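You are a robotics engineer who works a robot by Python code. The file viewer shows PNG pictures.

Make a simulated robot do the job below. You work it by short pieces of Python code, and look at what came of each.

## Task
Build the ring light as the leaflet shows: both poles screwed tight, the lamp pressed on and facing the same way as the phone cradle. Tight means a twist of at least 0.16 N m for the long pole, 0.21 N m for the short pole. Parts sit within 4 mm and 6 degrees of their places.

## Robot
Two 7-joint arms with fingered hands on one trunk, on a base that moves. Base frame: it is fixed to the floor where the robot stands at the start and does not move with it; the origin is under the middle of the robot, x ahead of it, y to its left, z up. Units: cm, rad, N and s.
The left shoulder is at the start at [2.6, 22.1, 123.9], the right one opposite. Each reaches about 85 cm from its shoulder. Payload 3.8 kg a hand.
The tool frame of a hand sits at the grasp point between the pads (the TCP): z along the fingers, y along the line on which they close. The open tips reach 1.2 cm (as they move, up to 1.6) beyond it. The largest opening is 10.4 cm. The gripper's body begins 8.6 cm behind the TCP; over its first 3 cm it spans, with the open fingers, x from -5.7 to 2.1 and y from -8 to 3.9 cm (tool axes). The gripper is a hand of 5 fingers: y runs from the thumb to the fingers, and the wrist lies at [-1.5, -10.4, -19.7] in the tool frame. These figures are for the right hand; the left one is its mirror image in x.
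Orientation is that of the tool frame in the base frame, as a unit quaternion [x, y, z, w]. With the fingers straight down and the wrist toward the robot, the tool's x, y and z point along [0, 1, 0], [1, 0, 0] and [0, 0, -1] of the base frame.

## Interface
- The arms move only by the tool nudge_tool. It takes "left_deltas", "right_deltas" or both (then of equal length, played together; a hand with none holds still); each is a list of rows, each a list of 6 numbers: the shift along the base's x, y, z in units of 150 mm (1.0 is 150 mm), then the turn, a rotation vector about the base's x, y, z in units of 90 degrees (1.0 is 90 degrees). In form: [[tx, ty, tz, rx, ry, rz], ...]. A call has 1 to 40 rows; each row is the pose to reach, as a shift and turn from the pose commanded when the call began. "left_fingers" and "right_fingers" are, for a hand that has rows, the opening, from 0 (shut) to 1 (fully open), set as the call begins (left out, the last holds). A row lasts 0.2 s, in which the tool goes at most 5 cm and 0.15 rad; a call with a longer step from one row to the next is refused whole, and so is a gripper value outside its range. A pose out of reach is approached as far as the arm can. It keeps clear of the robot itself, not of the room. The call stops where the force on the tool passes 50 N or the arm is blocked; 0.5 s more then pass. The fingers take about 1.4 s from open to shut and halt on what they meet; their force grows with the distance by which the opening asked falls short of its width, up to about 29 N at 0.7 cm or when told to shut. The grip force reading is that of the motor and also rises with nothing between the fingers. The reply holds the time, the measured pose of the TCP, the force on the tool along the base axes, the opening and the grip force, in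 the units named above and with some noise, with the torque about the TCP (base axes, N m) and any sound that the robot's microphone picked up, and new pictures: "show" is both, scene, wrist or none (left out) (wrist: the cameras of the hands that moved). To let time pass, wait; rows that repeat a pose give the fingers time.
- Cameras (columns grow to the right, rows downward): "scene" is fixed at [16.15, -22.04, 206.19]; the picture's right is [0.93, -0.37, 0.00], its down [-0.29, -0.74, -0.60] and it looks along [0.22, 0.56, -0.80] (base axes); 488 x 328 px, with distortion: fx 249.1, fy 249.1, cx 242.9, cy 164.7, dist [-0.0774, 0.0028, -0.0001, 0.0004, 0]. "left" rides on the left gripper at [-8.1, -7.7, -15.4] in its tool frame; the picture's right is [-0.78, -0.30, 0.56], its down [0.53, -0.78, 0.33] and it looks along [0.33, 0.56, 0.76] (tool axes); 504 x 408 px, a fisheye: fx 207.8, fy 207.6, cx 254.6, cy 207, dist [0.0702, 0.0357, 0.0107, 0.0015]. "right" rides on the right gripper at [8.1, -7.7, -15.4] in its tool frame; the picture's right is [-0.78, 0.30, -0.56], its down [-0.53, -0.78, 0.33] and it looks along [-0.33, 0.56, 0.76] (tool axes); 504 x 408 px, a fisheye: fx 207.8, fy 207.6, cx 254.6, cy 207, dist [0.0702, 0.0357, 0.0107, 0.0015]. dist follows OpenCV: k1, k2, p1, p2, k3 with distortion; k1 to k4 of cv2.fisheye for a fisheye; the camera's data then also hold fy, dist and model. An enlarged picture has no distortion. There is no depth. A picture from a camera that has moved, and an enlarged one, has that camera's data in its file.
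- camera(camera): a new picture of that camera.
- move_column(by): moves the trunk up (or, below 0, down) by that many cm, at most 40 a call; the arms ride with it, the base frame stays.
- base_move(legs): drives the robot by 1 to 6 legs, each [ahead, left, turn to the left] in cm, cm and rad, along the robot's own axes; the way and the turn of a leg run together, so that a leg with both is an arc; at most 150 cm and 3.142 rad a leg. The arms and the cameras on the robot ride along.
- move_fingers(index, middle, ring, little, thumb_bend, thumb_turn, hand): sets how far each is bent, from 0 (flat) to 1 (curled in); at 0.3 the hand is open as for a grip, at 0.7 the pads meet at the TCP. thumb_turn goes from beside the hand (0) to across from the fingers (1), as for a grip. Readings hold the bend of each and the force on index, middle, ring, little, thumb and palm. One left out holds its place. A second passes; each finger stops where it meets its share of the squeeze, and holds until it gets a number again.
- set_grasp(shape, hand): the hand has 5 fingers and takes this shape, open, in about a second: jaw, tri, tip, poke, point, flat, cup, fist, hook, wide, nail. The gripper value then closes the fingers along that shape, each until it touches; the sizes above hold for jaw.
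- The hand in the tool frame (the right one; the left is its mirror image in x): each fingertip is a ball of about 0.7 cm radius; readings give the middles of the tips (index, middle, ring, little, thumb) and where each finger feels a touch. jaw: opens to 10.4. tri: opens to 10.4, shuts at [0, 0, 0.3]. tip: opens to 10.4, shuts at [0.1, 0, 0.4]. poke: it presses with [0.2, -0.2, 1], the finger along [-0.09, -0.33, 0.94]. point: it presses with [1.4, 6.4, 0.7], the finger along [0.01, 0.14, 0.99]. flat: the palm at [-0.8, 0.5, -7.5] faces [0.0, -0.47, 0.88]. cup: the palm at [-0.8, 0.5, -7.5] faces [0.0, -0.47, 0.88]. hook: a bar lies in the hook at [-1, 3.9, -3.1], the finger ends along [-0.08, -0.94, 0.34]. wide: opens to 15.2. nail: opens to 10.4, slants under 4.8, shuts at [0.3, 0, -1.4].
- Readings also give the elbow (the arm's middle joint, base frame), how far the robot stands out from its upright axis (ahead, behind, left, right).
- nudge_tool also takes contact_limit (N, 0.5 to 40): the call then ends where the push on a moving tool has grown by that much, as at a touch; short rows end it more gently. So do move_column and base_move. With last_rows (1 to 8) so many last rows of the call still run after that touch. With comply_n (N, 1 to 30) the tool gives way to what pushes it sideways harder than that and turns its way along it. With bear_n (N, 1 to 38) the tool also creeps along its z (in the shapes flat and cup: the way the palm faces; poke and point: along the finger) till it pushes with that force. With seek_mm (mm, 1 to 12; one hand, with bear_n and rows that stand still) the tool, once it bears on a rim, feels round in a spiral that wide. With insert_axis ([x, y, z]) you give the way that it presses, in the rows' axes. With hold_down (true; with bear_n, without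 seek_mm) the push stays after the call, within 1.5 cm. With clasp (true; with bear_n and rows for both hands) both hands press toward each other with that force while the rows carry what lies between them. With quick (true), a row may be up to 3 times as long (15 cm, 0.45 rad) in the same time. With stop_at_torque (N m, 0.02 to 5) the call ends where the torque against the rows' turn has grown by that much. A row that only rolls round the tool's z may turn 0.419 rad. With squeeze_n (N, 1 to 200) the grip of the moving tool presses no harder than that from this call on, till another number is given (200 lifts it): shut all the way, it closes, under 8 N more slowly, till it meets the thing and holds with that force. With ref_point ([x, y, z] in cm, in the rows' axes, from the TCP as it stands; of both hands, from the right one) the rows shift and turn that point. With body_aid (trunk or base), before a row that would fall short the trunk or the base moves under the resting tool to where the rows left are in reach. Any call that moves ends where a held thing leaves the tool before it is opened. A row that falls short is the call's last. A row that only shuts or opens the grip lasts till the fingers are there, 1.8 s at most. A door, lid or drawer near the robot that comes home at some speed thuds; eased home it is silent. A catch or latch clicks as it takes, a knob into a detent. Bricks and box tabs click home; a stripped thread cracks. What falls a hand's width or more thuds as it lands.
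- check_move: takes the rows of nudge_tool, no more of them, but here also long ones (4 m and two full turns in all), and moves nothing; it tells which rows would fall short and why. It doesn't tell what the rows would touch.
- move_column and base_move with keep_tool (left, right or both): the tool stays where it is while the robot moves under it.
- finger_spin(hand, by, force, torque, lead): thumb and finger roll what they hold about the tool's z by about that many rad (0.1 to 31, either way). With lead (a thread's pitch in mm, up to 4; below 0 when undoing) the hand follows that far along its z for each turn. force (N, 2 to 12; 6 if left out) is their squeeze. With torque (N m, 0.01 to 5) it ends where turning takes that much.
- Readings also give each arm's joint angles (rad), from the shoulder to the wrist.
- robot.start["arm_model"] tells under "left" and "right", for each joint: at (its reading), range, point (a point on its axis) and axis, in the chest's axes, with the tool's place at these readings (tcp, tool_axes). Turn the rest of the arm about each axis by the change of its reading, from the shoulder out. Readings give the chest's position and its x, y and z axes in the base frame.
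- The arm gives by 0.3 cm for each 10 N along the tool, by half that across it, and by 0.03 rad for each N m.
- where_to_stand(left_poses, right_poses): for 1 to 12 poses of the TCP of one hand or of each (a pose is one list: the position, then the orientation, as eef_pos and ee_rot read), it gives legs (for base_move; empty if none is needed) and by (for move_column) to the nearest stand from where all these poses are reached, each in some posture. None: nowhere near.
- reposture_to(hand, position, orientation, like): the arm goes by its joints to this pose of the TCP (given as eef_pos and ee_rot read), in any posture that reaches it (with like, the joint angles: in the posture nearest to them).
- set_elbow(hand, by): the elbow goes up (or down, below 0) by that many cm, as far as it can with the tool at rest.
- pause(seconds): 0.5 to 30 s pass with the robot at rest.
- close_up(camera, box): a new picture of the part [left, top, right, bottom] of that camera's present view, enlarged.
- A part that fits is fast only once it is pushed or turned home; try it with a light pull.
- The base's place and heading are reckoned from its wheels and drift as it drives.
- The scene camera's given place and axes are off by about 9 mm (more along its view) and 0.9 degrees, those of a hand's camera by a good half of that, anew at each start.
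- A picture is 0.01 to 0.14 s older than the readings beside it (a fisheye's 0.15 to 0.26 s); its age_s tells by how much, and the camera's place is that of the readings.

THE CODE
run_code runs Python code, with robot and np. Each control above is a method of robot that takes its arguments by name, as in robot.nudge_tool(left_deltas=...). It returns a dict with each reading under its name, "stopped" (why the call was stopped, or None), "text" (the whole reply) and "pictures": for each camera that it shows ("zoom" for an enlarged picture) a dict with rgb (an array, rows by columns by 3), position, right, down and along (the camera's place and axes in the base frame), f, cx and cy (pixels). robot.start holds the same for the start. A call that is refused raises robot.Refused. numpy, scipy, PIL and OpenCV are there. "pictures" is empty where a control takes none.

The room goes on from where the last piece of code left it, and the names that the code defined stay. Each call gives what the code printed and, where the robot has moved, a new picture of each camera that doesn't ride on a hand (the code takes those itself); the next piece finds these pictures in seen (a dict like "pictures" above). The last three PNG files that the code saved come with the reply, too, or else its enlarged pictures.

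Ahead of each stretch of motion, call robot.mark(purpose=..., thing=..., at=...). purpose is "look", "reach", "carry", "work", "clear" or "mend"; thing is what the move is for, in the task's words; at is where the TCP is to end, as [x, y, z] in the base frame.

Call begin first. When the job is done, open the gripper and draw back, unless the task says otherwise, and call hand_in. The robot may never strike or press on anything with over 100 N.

Request:
begin()

```text
The code runs in /workdir/runs/start0.
time_s: 0.0
left_eef_pos: [39.2, 35.55, 106.11]
left_ee_rot: [0.707, 0.707, 0.0, 0.0]
left_wrist_force: [0.0, -0.3, 0.3]
left_torque: [-0.03, 0.0, -0.01]
left_finger_gap: 10.38
left_grip_force: 0.0
left_shape: jaw
left_bend: [0.3, 0.3, 0.3, 0.3, 0.3, 0.97]
left_finger forces: [0.0, 0.1, 0.0, 0.0, 0.0, 0.1]
left_fingertips: [[-0.6, 5.79, 0.33], [1.04, 6.03, 0.43], [2.81, 5.99, -0.02], [4.33, 5.63, -1.93], [-0.03, -5.93, 0.24]]
left_joint angles: [0.082, 0.712, 0.433, 2.328, 0.836, -1.775, 0.225]
left_elbow: [5.82, 42.19, 102.74]
right_eef_pos: [42.81, -3.82, 104.36]
right_ee_rot: [0.707, 0.707, 0.0, 0.0]
right_wrist_force: [0.8, 0.2, 0.1]
right_torque: [0.03, 0.03, -0.02]
right_finger_gap: 10.38
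right_grip_force: 0.2
right_shape: jaw
right_bend: [0.3, 0.3, 0.3, 0.3, 0.3, 0.97]
right_finger forces: [0.0, 0.0, 0.0, 0.0, 0.0, 0.0]
right_fingertips: [[0.58, 5.78, 0.27], [-1.05, 5.93, 0.45], [-2.89, 5.86, -0.01], [-4.22, 5.62, -1.92], [0.02, -5.9, 0.23]]
right_joint angles: [0.658, 0.201, -0.675, 2.175, 0.141, -2.011, 0.75]
right_elbow: [20.73, -25.79, 101.39]
trunk travel left (down, up): [-31.2, 14.4]
robot x, y, heading: [0.21, 0.41, 0.001]
stands out: [50.5, 31.7, 49.5, 33.3]
chest position: [-1.39, 0.04, 124.09]
chest axes: [[0.9984, 0.0, -0.0563], [0.0, 1.0, -0.0001], [0.0563, 0.0001, 0.9984]]
at 0 s; pictures: scene
```

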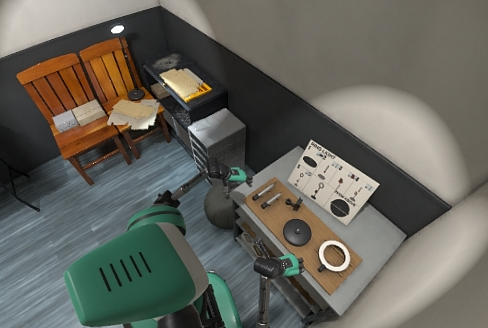

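```python
from PIL import Image
import json
print(robot.start.keys())
print(robot.start['arm_model'])
def sv(p,name):
    Image.fromarray(np.asarray(p['rgb']).astype(np.uint8)).save(name)
def info(p):
    print({k:(np.round(v,4).tolist() if isinstance(v,(list,np.ndarray)) else v) for k,v in p.items() if k!='rgb'}, p['rgb'].shape)
r=robot.close_up(camera='scene',box=[285,135,385,230]); z1=r['pictures']['zoom']; info(z1); sv(z1,'a.png')
r=robot.close_up(camera='scene',box=[235,170,375,300]); z2=r['pictures']['zoom']; info(z2); sv(z2,'b.png')
print(r['text'])
```

```text
dict_keys(['stopped', 'text', 'time_s', 'left_eef_pos', 'left_ee_rot', 'left_wrist_force', 'left_torque', 'left_finger_gap', 'left_grip_force', 'left_shape', 'left_bend', 'left_finger forces', 'left_fingertips', 'left_joint angles', 'left_elbow', 'right_eef_pos', 'right_ee_rot', 'right_wrist_force', 'right_torque', 'right_finger_gap', 'right_grip_force', 'right_shape', 'right_bend', 'right_finger forces', 'right_fingertips', 'right_joint angles', 'right_elbow', 'trunk travel left (down, up)', 'robot x, y, heading', 'stands out', 'chest position', 'chest axes', 'pictures', 'arm_model'])
{'left': {'at': [0.08273, 0.7114, 0.43319, 2.32844, 0.83584, -1.77552, 0.22445], 'range': [[-1.15192, 2.96706], [-0.40143, 2.56563], [-2.56563, 2.56563], [0.03491, 2.51327], [-2.86234, 2.86234], [-2.00713, 2.00713], [-3.00197, 3.00197]], 'point': [[3.98, 15.2, 0.03], [3.98, 22.1, 0.03], [4.53, 27.82, -6.59], [8.42, 42.11, -20.98], [16.62, 41.87, -13.8], [29.94, 37.01, 3.41], [33.49, 37.01, -0.78]], 'axis': [[0.0, -1.0, -0.0001], [0.9966, 0.0, 0.0828], [-0.0627, -0.653, 0.7547], [0.4674, -0.6874, -0.5559], [-0.5975, 0.2179, -0.7717], [-0.1699, -0.9749, -0.1437], [-0.6459, 0.0, 0.7634]], 'slides': [False, False, False, False,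 False, False, False], 'tcp': [41.48, 35.51, -15.69], 'tool_axes': [[0.0, 1.0, 0.0], [0.9984, 0.0, 0.0564], [0.0564, 0.0, -0.9984]]}, 'right': {'at': [0.65799, 0.20019, -0.67492, 2.17416, 0.14155, -2.0101, 0.75014], 'range': [[-1.15192, 2.96706], [-0.40143, 2.56563], [-2.56563, 2.56563], [0.03491, 2.51327], [-2.86234, 2.86234], [-2.00713, 2.00713], [-3.00197, 3.00197]], 'point': [[3.98, -15.22, 0.02], [3.98, -22.12, 0.02], [9.23, -23.86, -6.77], [23.54, -26.11, -21.5], [28.58, -19.09, -14.85], [33.74, -5.33, 1.93], [37.29, -5.33, -2.27]], 'axis': [[0.0, -1.0, -0.0001], [-0.7911, 0.0001, -0.6117], [0.5995, -0.1987, -0.7754], [0.3994, -0.7652, 0.5049], [0.231, 0.617, 0.7523], [0.5206, -0.7316, 0.4401], [0.6457, 0.0001, -0.7636]], 'slides': [False, False, False, False, False, False, False], 'tcp': [45.27, -3.83, -17.18], 'tool_axes': [[-0.0001, 1.0, 0.0001], [0.9984, 0.0001, 0.0561], [0.0561, 0.0001, -0.9984]]}}
{'position': [16.15, -22.04, 206.19], 'right': [0.9298, -0.3679, 0.0], 'down': [-0.2945, -0.7442, -0.5996], 'along': [0.2206, 0.5575, -0.8003], 'f': 832.1, 'cx': -71.6, 'cy': 101.9, 'age_s': 0.041} (327, 488, 3)
{'position': [16.15, -22.04, 206.19], 'right': [0.9298, -0.3679, 0.0], 'down': [-0.2945, -0.7442, -0.5996], 'along': [0.2206, 0.5575, -0.8003], 'f': 596.0, 'cx': 87.7, 'cy': -12.7, 'age_s': 0.041} (327, 488, 3)
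2.39 times; it has an f, cx and cy of its own
at 0 s; pictures: a.png, b.png
```

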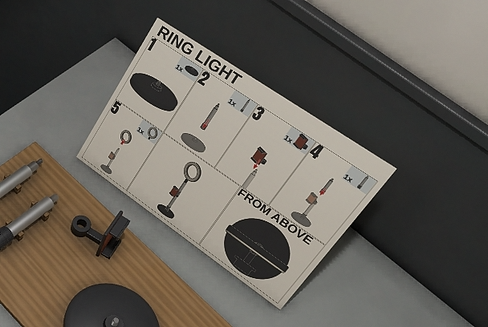

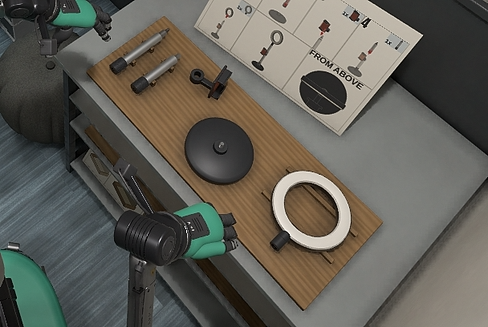

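```python
def zoom(cam,box,name=None,scale=2):
    r=robot.close_up(camera=cam,box=list(box)); z=r['pictures']['zoom']
    if name:
        im=Image.fromarray(np.asarray(z['rgb']).astype(np.uint8)); im=im.resize((im.width*scale,im.height*scale),Image.LANCZOS); im.save(name)
    return z
za=zoom('scene',[296,140,344,180],'a.png')
zb=zoom('scene',[325,158,381,196],'b.png')
zc=zoom('scene',[296,172,366,226],'c.png')
```

```text
at 0 s; pictures: a.png, b.png, c.png
```

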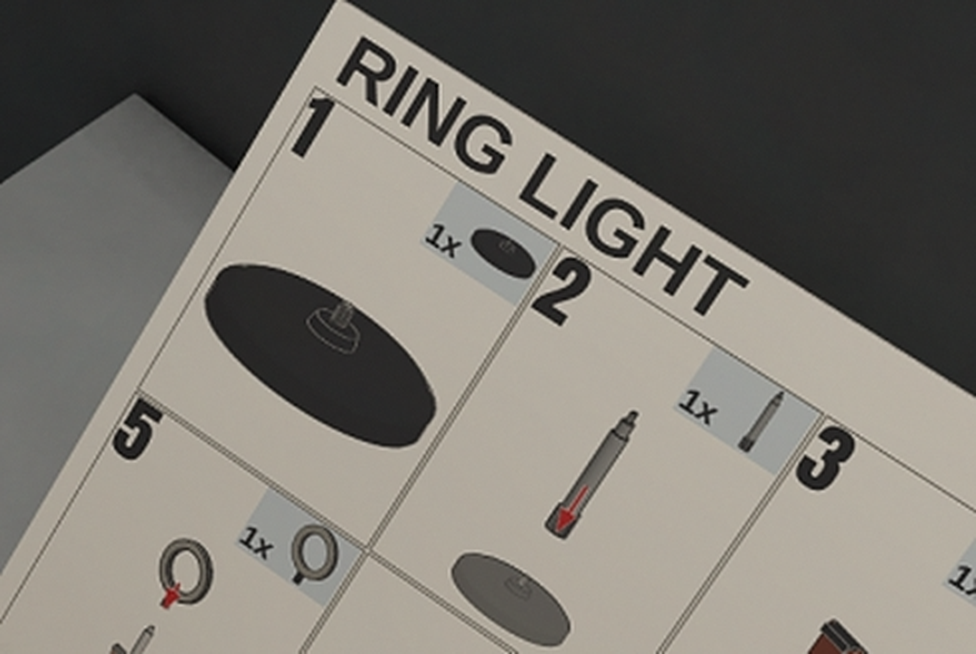

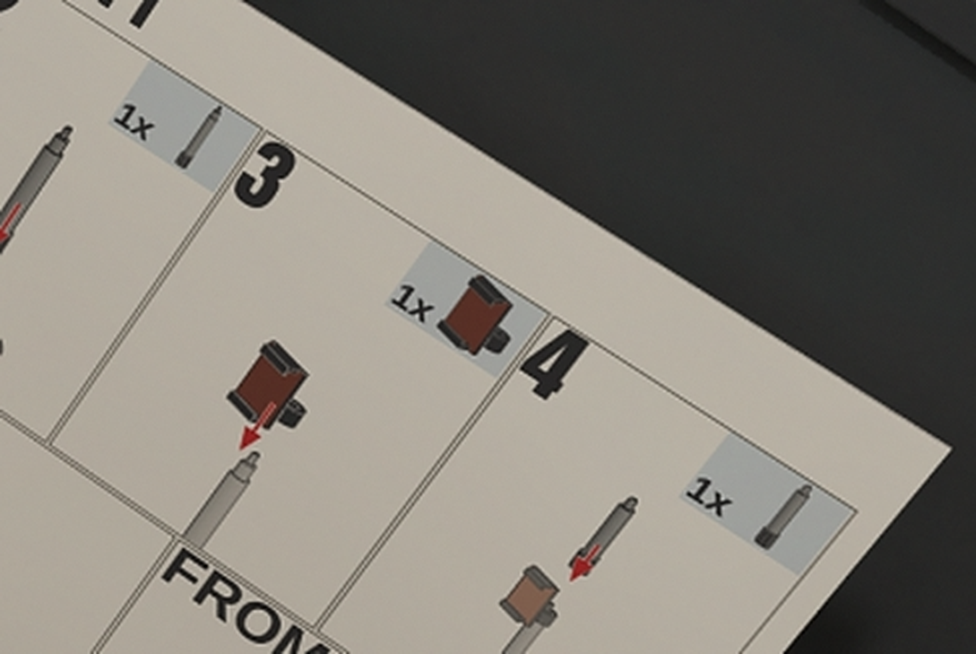

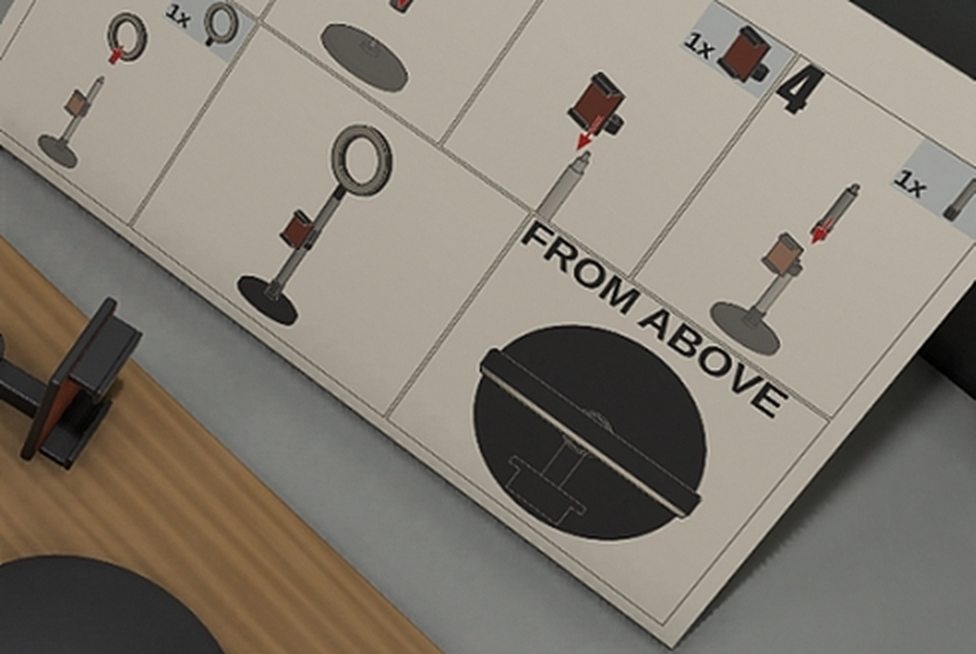

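```python
zp=zoom('scene',[246,178,290,212],'a.png')
zq=zoom('scene',[275,192,320,250],'b.png')
zr=zoom('scene',[308,234,362,280],'c.png')
for z in (zp,zq,zr): info(z)
```

```text
{'position': [16.15, -22.04, 206.19], 'right': [0.9298, -0.3679, 0.0], 'down': [-0.2945, -0.7442, -0.5996], 'along': [0.2206, 0.5575, -0.8003], 'f': 2377.5, 'cx': 3.3, 'cy': -126.9, 'age_s': 0.041} (327, 488, 3)
{'position': [16.15, -22.04, 206.19], 'right': [0.9298, -0.3679, 0.0], 'down': [-0.2945, -0.7442, -0.5996], 'along': [0.2206, 0.5575, -0.8003], 'f': 1371.5, 'cx': -60.5, 'cy': -150.6, 'age_s': 0.041} (327, 488, 3)
{'position': [16.15, -22.04, 206.19], 'right': [0.9298, -0.3679, 0.0], 'down': [-0.2945, -0.7442, -0.5996], 'along': [0.2206, 0.5575, -0.8003], 'f': 1648.4, 'cx': -382.4, 'cy': -464.2, 'age_s': 0.041} (327, 488, 3)
at 0 s; pictures: a.png, b.png, c.png
```

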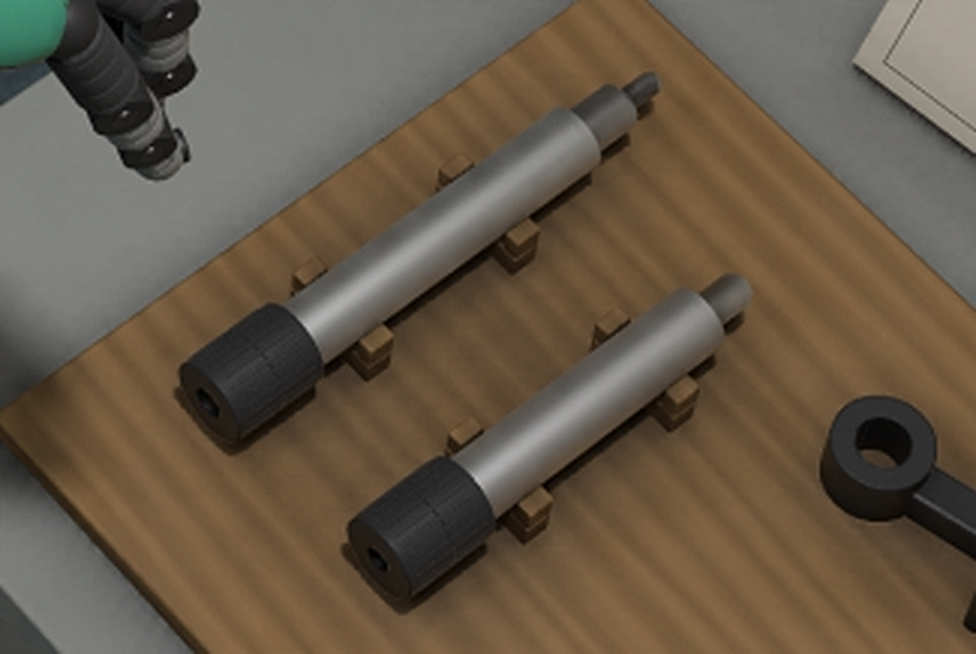

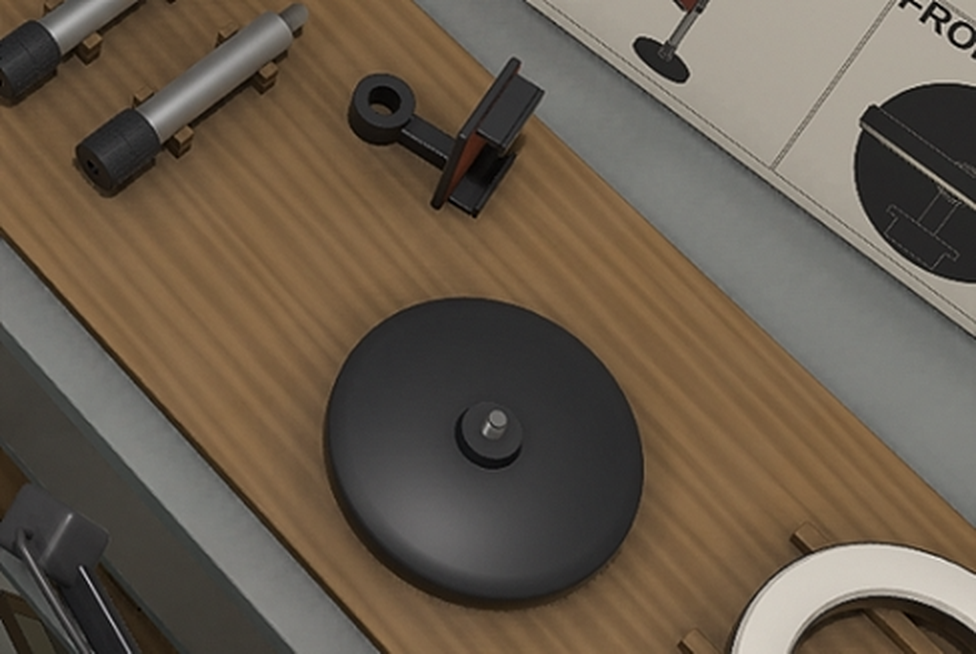

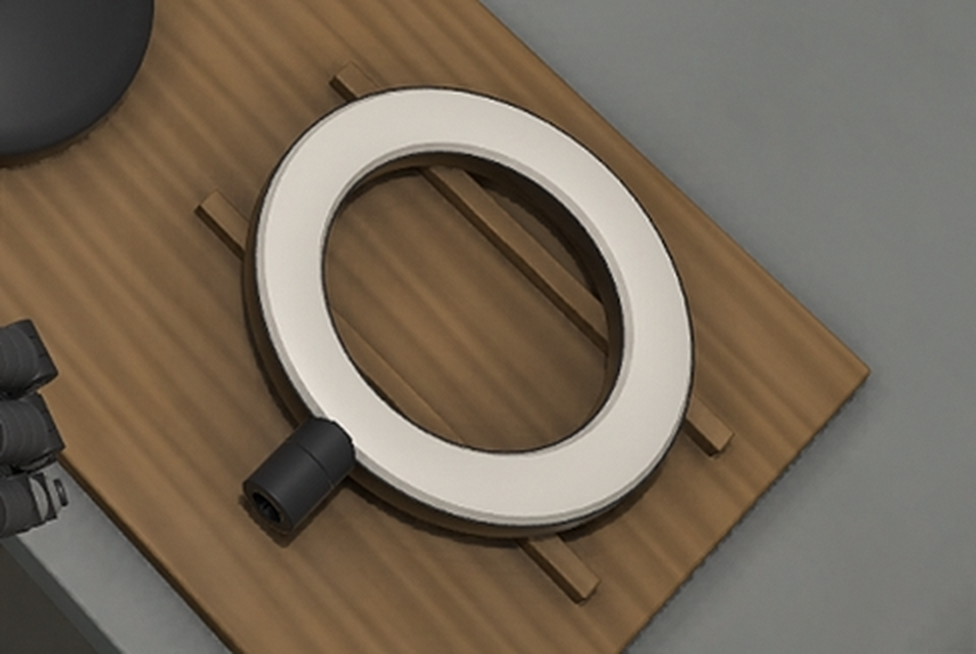

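```python
L0=robot.camera(camera='left')['pictures']['left']; R0=robot.camera(camera='right')['pictures']['right']
info(L0); info(R0)
def sv2(p,name,s=2):
    im=Image.fromarray(np.asarray(p['rgb']).astype(np.uint8)); im=im.resize((im.width*s,im.height*s),Image.LANCZOS); im.save(name)
sv2(L0,'a.png'); sv2(R0,'b.png')
S0=robot.start['pictures']['scene']; info(S0); sv2(S0,'c.png')
```

```text
{'position': [31.62, 27.41, 121.42], 'right': [-0.2955, -0.7767, -0.5562], 'down': [-0.7768, 0.5343, -0.3334], 'along': [0.5561, 0.3335, -0.7613], 'f': 207.8, 'cx': 254.6, 'cy': 207.0, 'fy': 207.6, 'dist': [0.0702, 0.0357, 0.0107, 0.0015], 'model': 'fisheye', 'age_s': 0.157} (408, 504, 3)
{'position': [35.33, 4.33, 119.94], 'right': [0.2961, -0.7761, 0.5567], 'down': [-0.7765, -0.535, -0.3328], 'along': [0.5561, -0.3337, -0.7611], 'f': 207.8, 'cx': 254.6, 'cy': 207.0, 'fy': 207.6, 'dist': [0.0702, 0.0357, 0.0107, 0.0015], 'model': 'fisheye', 'age_s': 0.221} (408, 504, 3)
{'position': [16.15, -22.04, 206.19], 'right': [0.9298, -0.3679, 0.0], 'down': [-0.2945, -0.7442, -0.5996], 'along': [0.2206, 0.5575, -0.8003], 'f': 249.1, 'cx': 242.9, 'cy': 164.7, 'fy': 249.1, 'dist': [-0.0774, 0.0028, -0.0001, 0.0004, 0.0], 'model': 'radial', 'age_s': 0.041} (328, 488, 3)
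at 0 s; pictures: a.png, b.png, c.png
```

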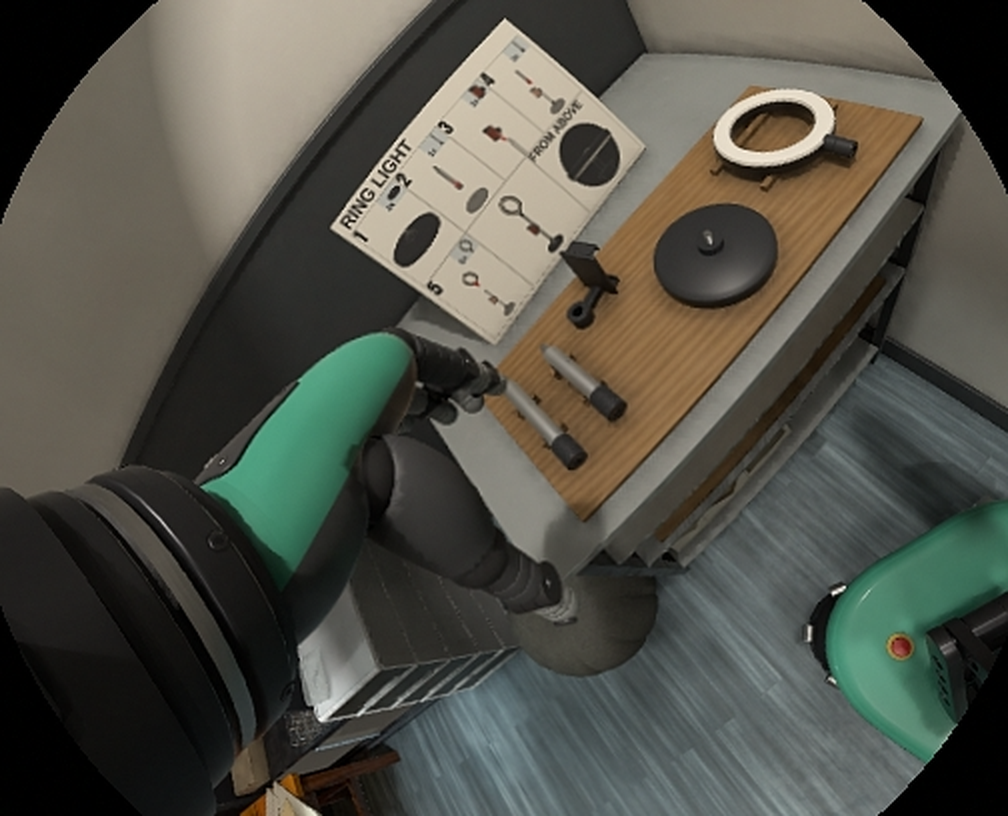

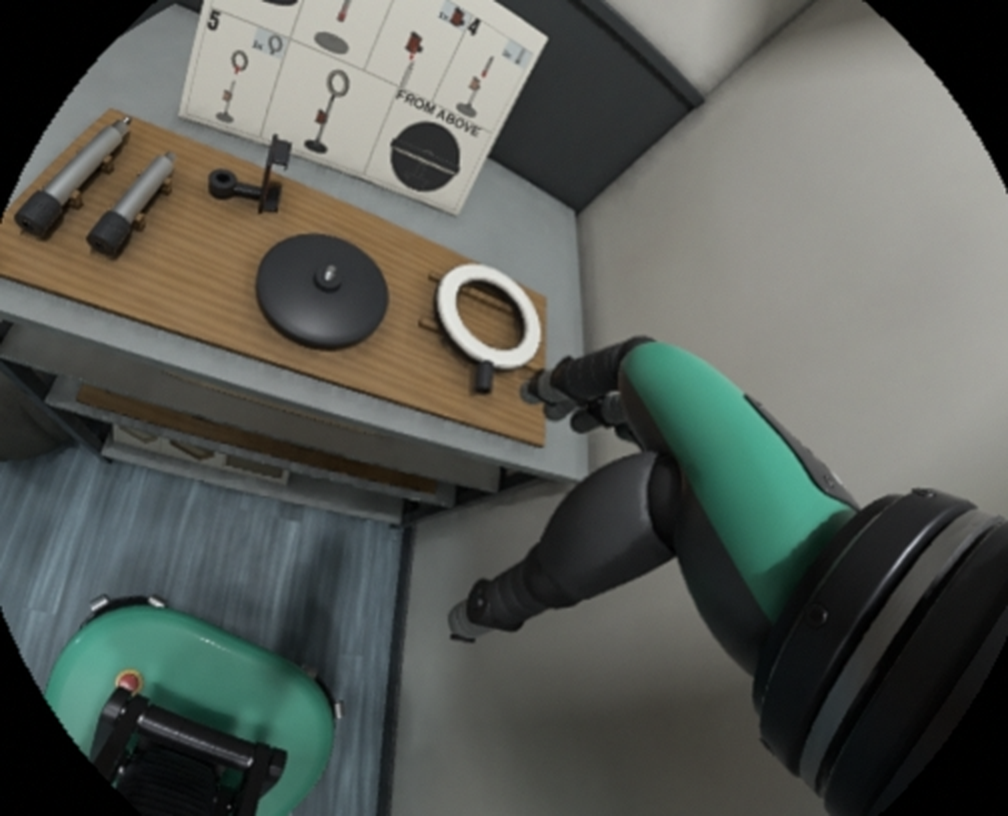

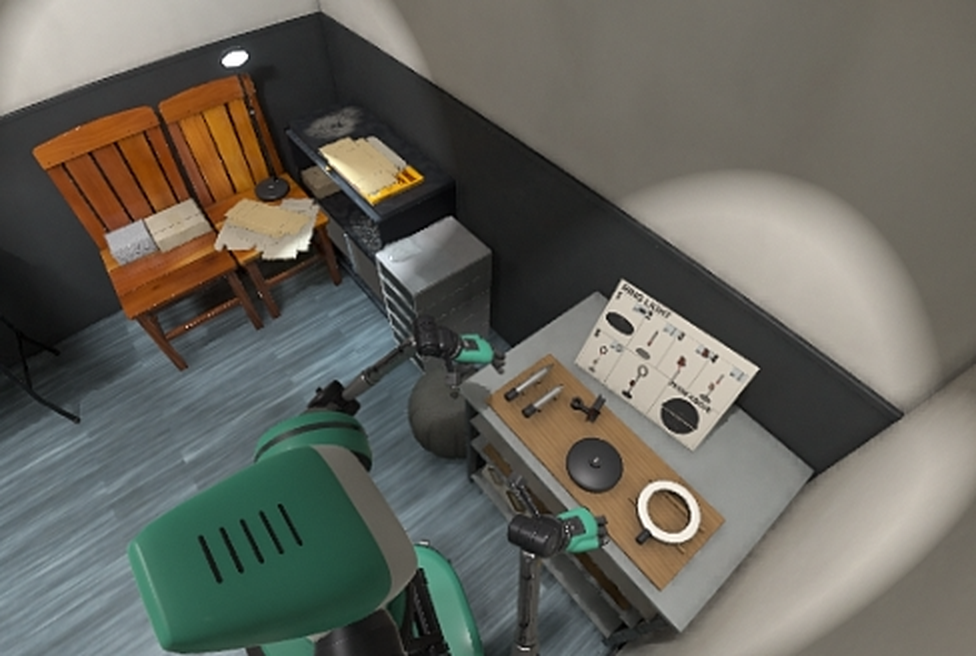

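```python
import cv2
from scipy.spatial.transform import Rotation as Rot
def axes(p): return np.array([p['right'],p['down'],p['along']],float)
def ray(p,u,v):
    f=p['f']; fy=p.get('fy',f); K=np.array([[f,0,p['cx']],[0,fy,p['cy']],[0,0,1.]])
    pt=np.array([[[u,v]]],float)
    if p.get('model')=='fisheye':
        xd,yd=(u-p['cx'])/f,(v-p['cy'])/fy; td=np.hypot(xd,yd); k=p['dist']; t=td
        for _ in range(30):
            g=t*(1+k[0]*t**2+k[1]*t**4+k[2]*t**6+k[3]*t**8)-td
            t-=g/(1+3*k[0]*t**2+5*k[1]*t**4+7*k[2]*t**6+9*k[3]*t**8)
        d=np.array([np.sin(t)*xd/max(td,1e-9),np.sin(t)*yd/max(td,1e-9),np.cos(t)])
    elif p.get('model')=='radial':
        x=cv2.undistortPoints(pt,K,np.array(p['dist'],float))[0,0]; d=np.array([x[0],x[1],1])
    else: d=np.array([(u-p['cx'])/f,(v-p['cy'])/fy,1])
    d=axes(p).T@d
    return np.array(p['position'],float),d/np.linalg.norm(d)
def proj(p,X):
    X=np.atleast_2d(np.array(X,float)); c=(X-np.array(p['position']))@axes(p).T
    f=p['f']; fy=p.get('fy',f)
    if p.get('model')=='fisheye':
        r=np.hypot(c[:,0],c[:,1]); t=np.arctan2(r,c[:,2]); k=p['dist']
        td=t*(1+k[0]*t**2+k[1]*t**4+k[2]*t**6+k[3]*t**8); x=c[:,0]/r*td; y=c[:,1]/r*td
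    else:
        x=c[:,0]/c[:,2]; y=c[:,1]/c[:,2]
        if p.get('model')=='radial':
            k=p['dist']; r2=x*x+y*y; s=1+k[0]*r2+k[1]*r2**2+k[4]*r2**3
            x,y=x*s+2*k[2]*x*y+k[3]*(r2+2*x*x),y*s+k[2]*(r2+2*y*y)+2*k[3]*x*y
    return np.stack([f*x+p['cx'],fy*y+p['cy']],1)
def tri(obs):
    A=np.zeros((3,3)); b=np.zeros(3); rs=[ray(*o) for o in obs]
    for o,d in rs:
        M=np.eye(3)-np.outer(d,d); A+=M; b+=M@o
    X=np.linalg.solve(A,b)
    return X,[round(float(np.linalg.norm((np.eye(3)-np.outer(d,d))@(X-o))),2) for o,d in rs]
def onz(p,u,v,z):
    o,d=ray(p,u,v); return o+d*(z-o[2])/d[2]
def h(u,v,s=2): return ((u+0.5)/s-0.5,(v+0.5)/s-0.5)
Lp=zoom('left',[240,160,330,245],'a.png')
Rp=zoom('right',[0,45,100,135],'b.png')
Lq=zoom('left',[270,95,400,175],'c.png')
for z in (Lp,Rp,Lq): info(z)
```

```text
{'position': [31.62, 27.41, 121.42], 'right': [-0.2955, -0.7767, -0.5562], 'down': [-0.7768, 0.5343, -0.3334], 'along': [0.5561, 0.3335, -0.7613], 'f': 1115.4, 'cx': 79.2, 'cy': 277.5, 'age_s': 0.157} (504, 504, 3)
{'position': [35.33, 4.33, 119.94], 'right': [0.2961, -0.7761, 0.5567], 'down': [-0.7765, -0.535, -0.3328], 'along': [0.5561, -0.3337, -0.7611], 'f': 291.3, 'cx': 624.6, 'cy': 624.6, 'age_s': 0.221} (504, 504, 3)
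{'position': [31.62, 27.41, 121.42], 'right': [-0.2955, -0.7767, -0.5562], 'down': [-0.7768, 0.5343, -0.3334], 'along': [0.5561, 0.3335, -0.7613], 'f': 641.6, 'cx': -48.3, 'cy': 514.6, 'age_s': 0.157} (504, 504, 3)
at 0 s; pictures: a.png, b.png, c.png
```

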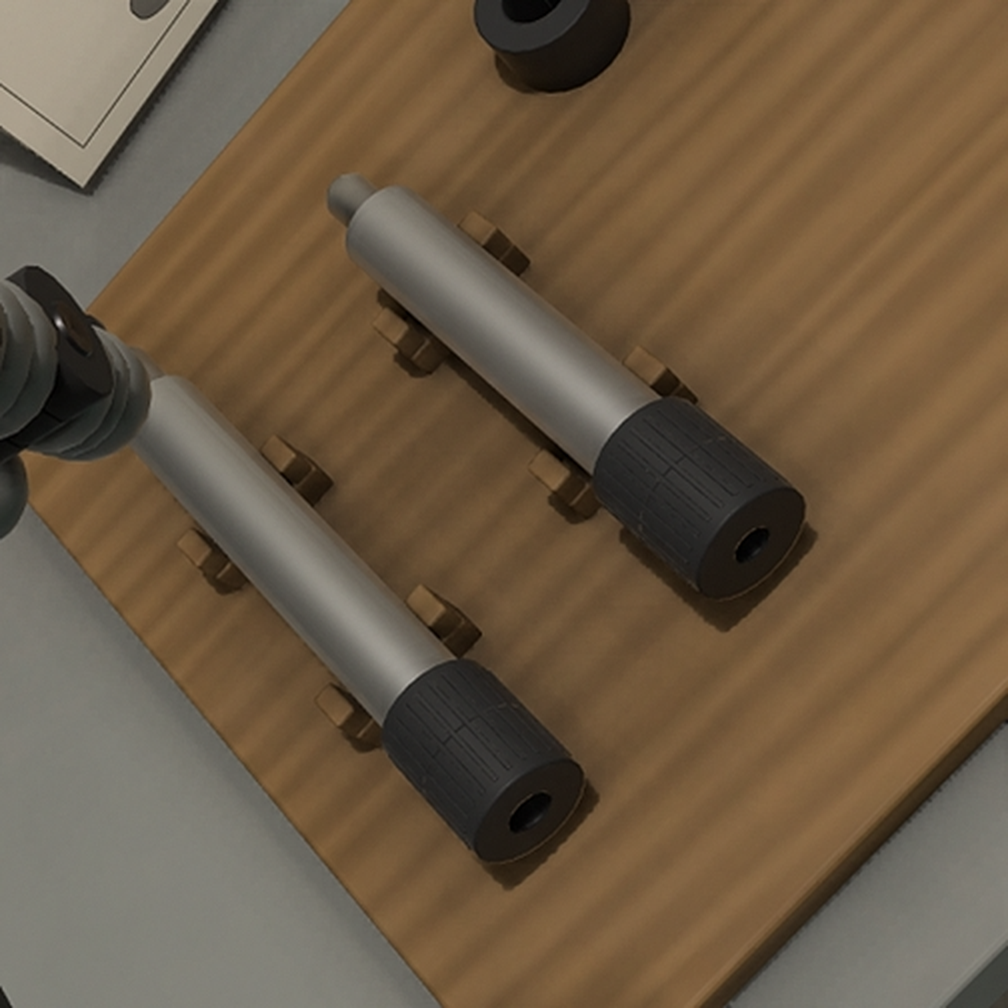

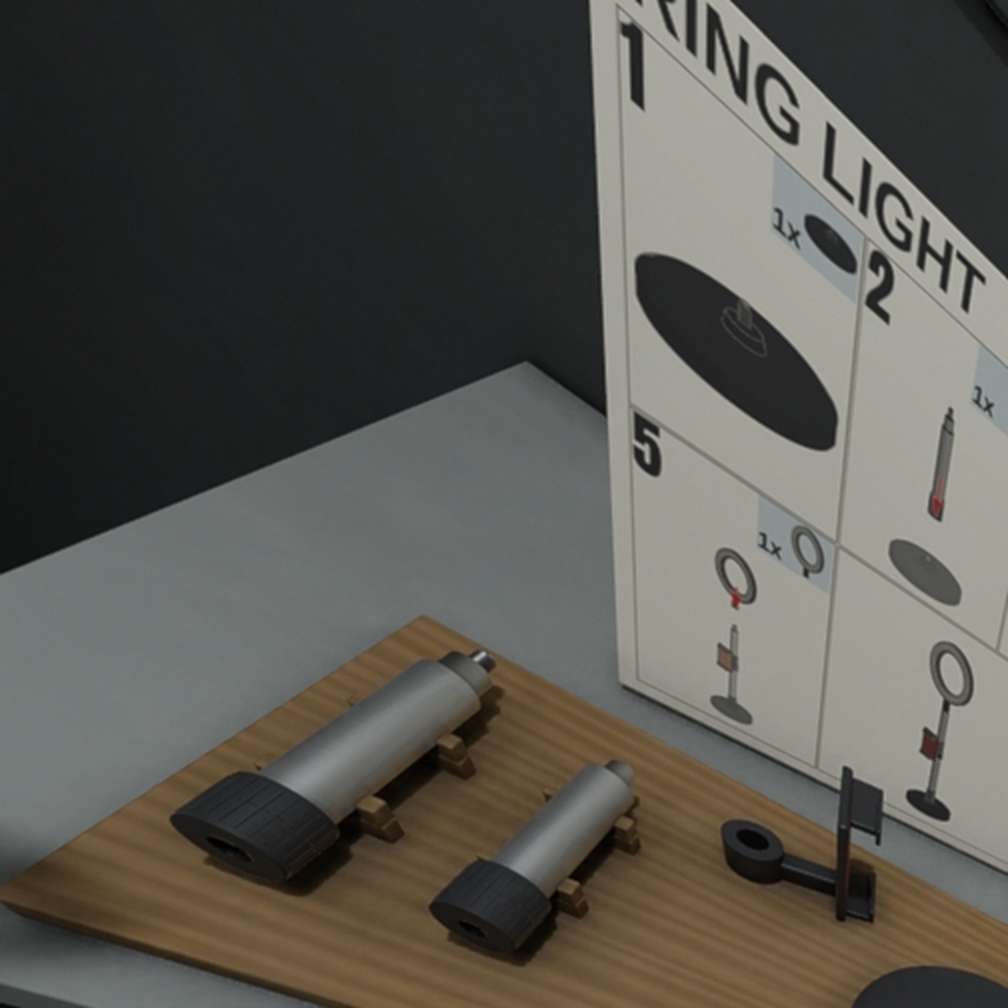

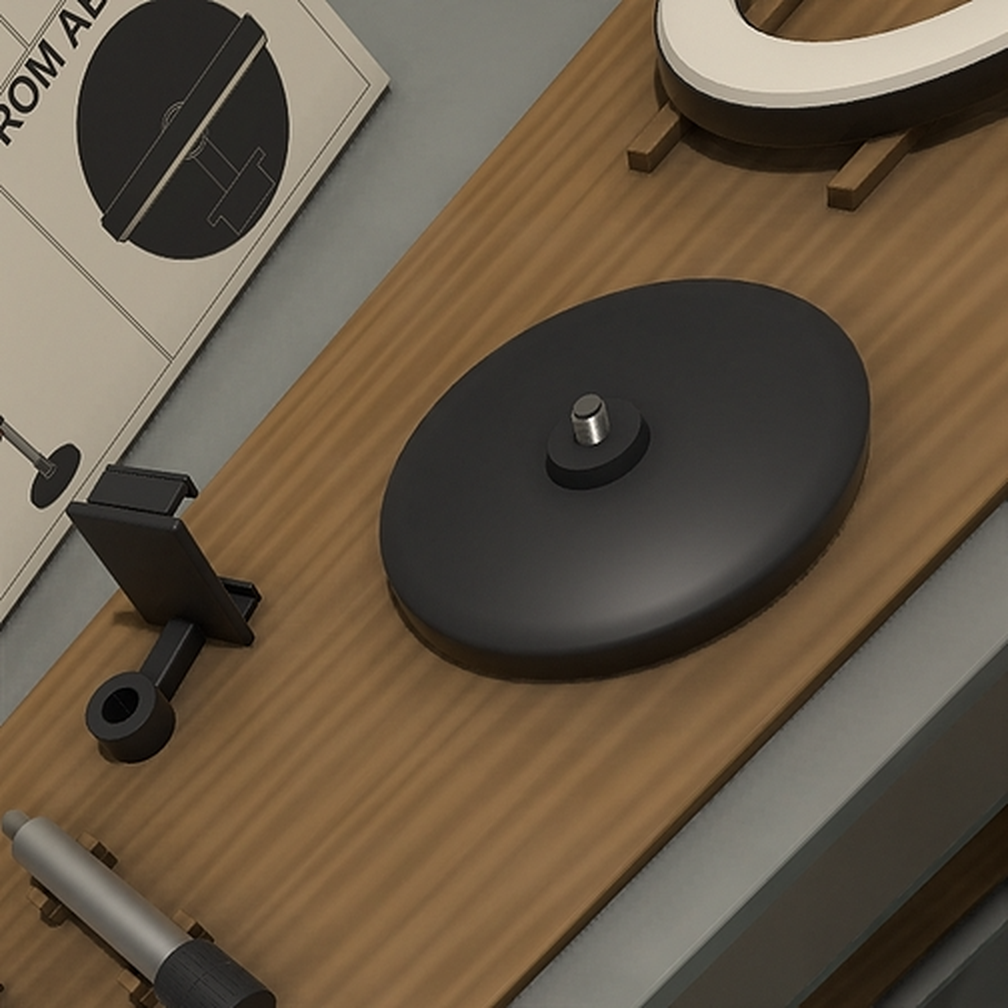

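```python
Rq=zoom('right',[95,60,205,180],'a.png')
Rr=zoom('right',[200,120,290,230],'b.png')
Lr=zoom('left',[345,35,470,105],'c.png')
```

```text
at 0 s; pictures: a.png, b.png, c.png
```

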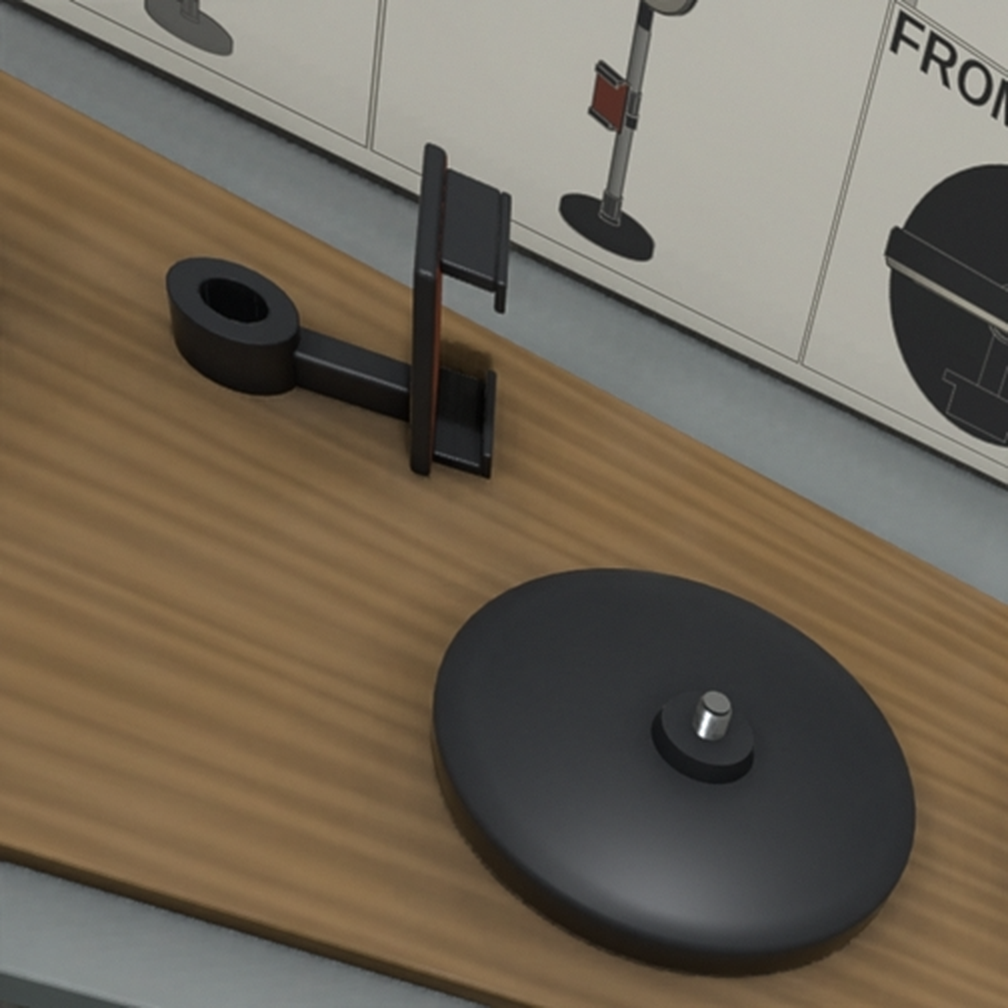

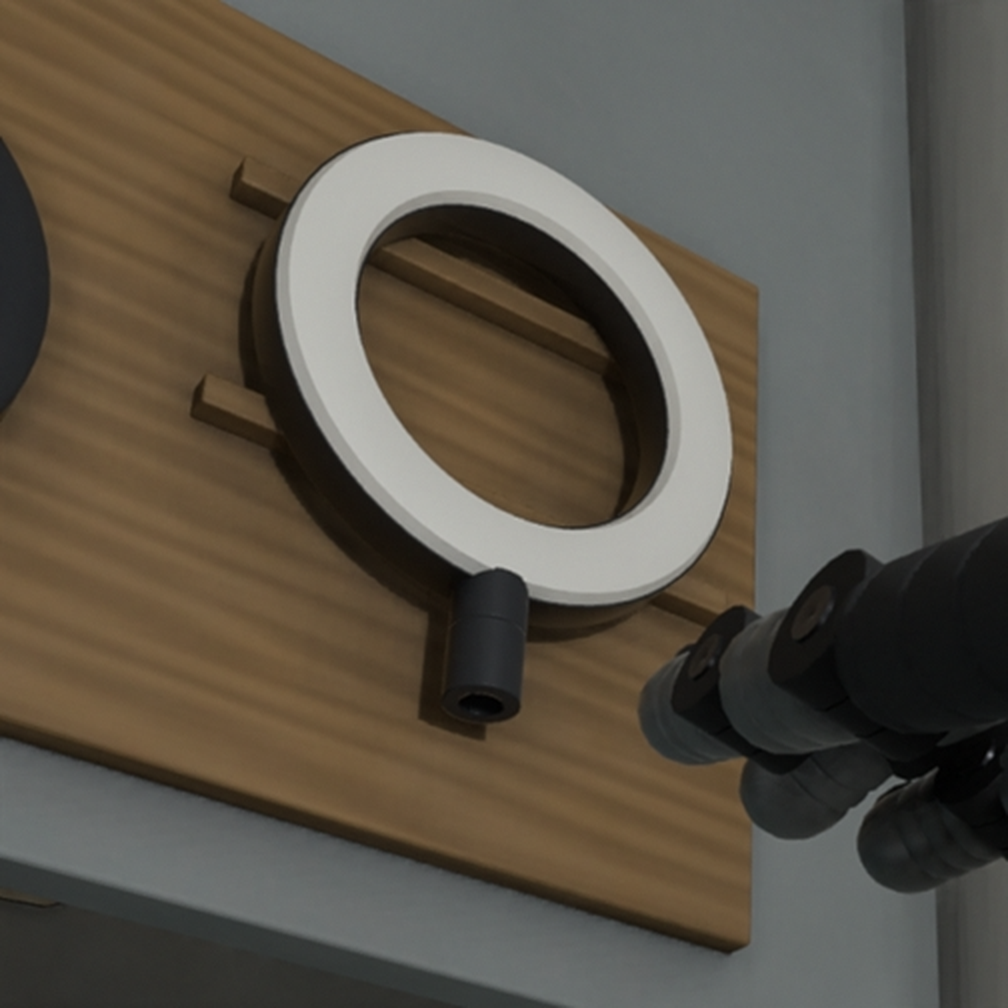

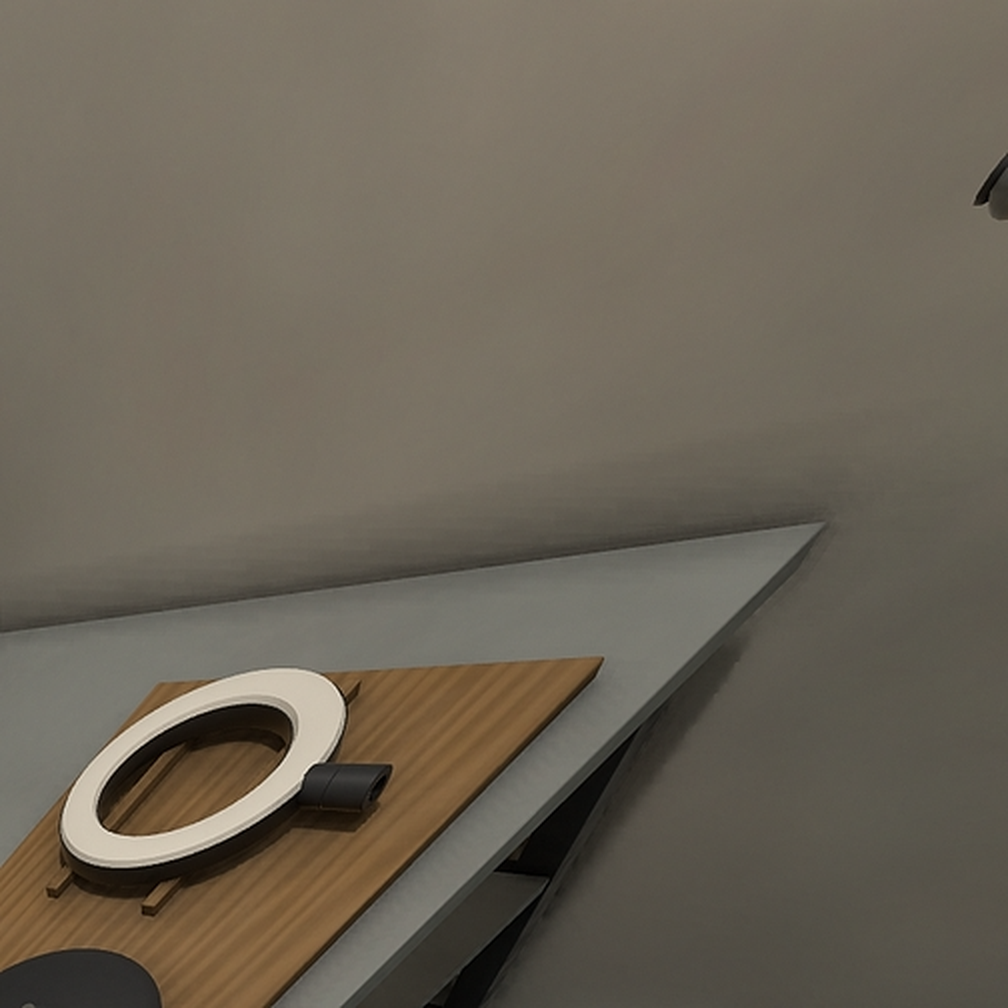

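```python
def O(p,u,v): return (p,)+h(u,v)
pts={
'Lhole':[O(zp,207,400),O(Lp,530,811),O(Rp,231,850)],
'Shole':[O(zp,377,559),O(Lp,751,544),O(Rp,473,928)],
'stud':[O(zq,497,418),O(Lq,587,405),O(Rq,715,702)],
'crring':[O(zp,884,441),O(Lq,119,705),O(Rq,233,300)],
'lamphole':[O(zr,265,508),O(Lr,379,789),O(Rr,481,704)],
'bNR':[O(Rr,750,942),O(Lr,604,657)],
'bFR':[O(Rr,758,286),O(Lr,159,683),O(zr,869,369)],
'Ltip':[O(zp,651,83),O(Rp,487,659)],
'Stip':[O(zp,738,291),O(Lp,342,193),O(Rp,623,772)],
'crtopN':[O(zq,461,137),O(Lq,175,519),O(Rq,426,273)],
'crtopF':[O(zq,514,59),O(Lq,71,504),O(Rq,433,146)],
'crbotN':[O(zq,436,208),O(Lq,250,643),O(Rq,420,474)],
'rail1':[O(zr,195,208),O(Lq,854,192),O(Rr,192,402)],
'rail2':[O(zr,331,78),O(Lq,650,153),O(Rr,232,180)],
'leafBL':[O(Lp,82,187),O(Rp,619,685),O(zp,853,64)],
}
for k,v in pts.items():
    X,e=tri(v); X2,e2=tri([o for o in v if o[0]['position'][2]<200]) if sum(o[0]['position'][2]<200 for o in v)>1 else (X,e)
    print(k,X.round(2),e,'| hands',X2.round(2),e2)
```

```text
Lhole [48.17 38.34 84.04] [1.74, 0.88, 1.1] | hands [49.67 38.94 82.53] [0.15, 0.15]
Shole [50.52 32.09 84.19] [1.56, 0.86, 1.09] | hands [52.25 32.76 82.36] [0.1, 0.1]
stud [61.51 13.39 86.24] [1.13, 0.89, 0.74] | hands [63.56 13.42 84.61] [0.01, 0.01]
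crring [64.95 30.12 84.39] [0.87, 0.65, 0.94] | hands [67.33 30.87 82.26] [0.03, 0.03]
lamphole [62.12 -7.68 82.8 ] [1.5, 0.88, 0.76] | hands [63.83 -8.21 81.68] [0.06, 0.06]
bNR [ 63.95 -19.9   79.44] [0.02, 0.02] | hands [ 63.95 -19.9   79.44] [0.02, 0.02]
bFR [ 85.49 -11.39  81.06] [0.53, 0.75, 1.14] | hands [ 87.53 -11.88  80.08] [0.08, 0.08]
Ltip [64.11 43.04 84.27] [1.13, 1.13] | hands [64.11 43.04 84.27] [1.13, 1.13]
Stip [63.29 35.87 84.55] [1.0, 0.6, 1.03] | hands [65.67 36.88 82.35] [0.08, 0.08]
crtopN [65.28 24.94 89.62] [0.84, 0.75, 0.88] | hands [67.72 25.46 87.8 ] [0.05, 0.05]
crtopF [69.49 27.54 89.58] [0.65, 0.51, 0.84] | hands [71.8  28.06 87.96] [0.04, 0.04]
crbotN [65.34 24.96 82.32] [0.93, 0.79, 0.87] | hands [67.79 25.52 80.11] [0.02, 0.02]
rail1 [65.5   2.56 82.13] [1.39, 0.98, 0.59] | hands [67.36  2.38 80.88] [0.06, 0.06]
rail2 [72.56  4.84 82.44] [1.14, 0.87, 0.49] | hands [74.51  4.75 81.21] [0.03, 0.03]
leafBL [71.03 42.73 82.  ] [0.37, 1.0, 0.96] | hands [73.45 43.81 79.91] [0.09, 0.09]
at 0 s; pictures: none, as the robot has not moved
```

```python
from PIL import ImageDraw
st=robot.start
def Rq_(q): return Rot.from_quat(q).as_matrix()
def tipsW(s,hand): return np.array(s[hand+'_eef_pos'])+np.array(s[hand+'_fingertips'])@Rq_(s[hand+'_ee_rot']).T
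def tile(items,name,cols=3,size=400):
    rows=(len(items)+cols-1)//cols
    im=Image.new('RGB',(cols*size,rows*size))
    for i,t in enumerate(items): im.paste(t.resize((size,size),Image.LANCZOS),((i%cols)*size,(i//cols)*size))
    im.save(name)
def ov(z,P,name,s=2,rad=None,col=(255,0,0)):
    im=Image.fromarray(np.asarray(z['rgb']).astype(np.uint8)); im=im.resize((im.width*s,im.height*s),Image.LANCZOS); d=ImageDraw.Draw(im)
    if len(P):
        for X,(u,v) in zip(np.atleast_2d(P),proj(z,P)):
            u=(u+.5)*s-.5; v=(v+.5)*s-.5
            d.ellipse([u-1.5,v-1.5,u+1.5,v+1.5],fill=col)
    im.save(name)
def sph(p,C,r=0.7,n=40):
    d=np.array(C)-np.array(p['position']); d/=np.linalg.norm(d); e=np.cross(d,[0.1,0.2,1]); e/=np.linalg.norm(e); g=np.cross(d,e)
    t=np.linspace(0,2*np.pi,n,endpoint=False)[:,None]
    return np.array(C)+r*(np.cos(t)*e+np.sin(t)*g)
Lf=zoom('left',[195,160,315,325]); Rf=zoom('right',[205,170,325,335])
ov(Lf,np.vstack([sph(Lf,c) for c in tipsW(st,'left')]),'a.png'); ov(Rf,np.vstack([sph(Rf,c) for c in tipsW(st,'right')]),'b.png')
zs=zoom('scene',[215,160,275,215]); ov(zs,np.vstack([sph(zs,c,n=16) for c in tipsW(st,'left')]),'c.png')
```

```text
at 0 s; pictures: a.png, b.png, c.png
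```

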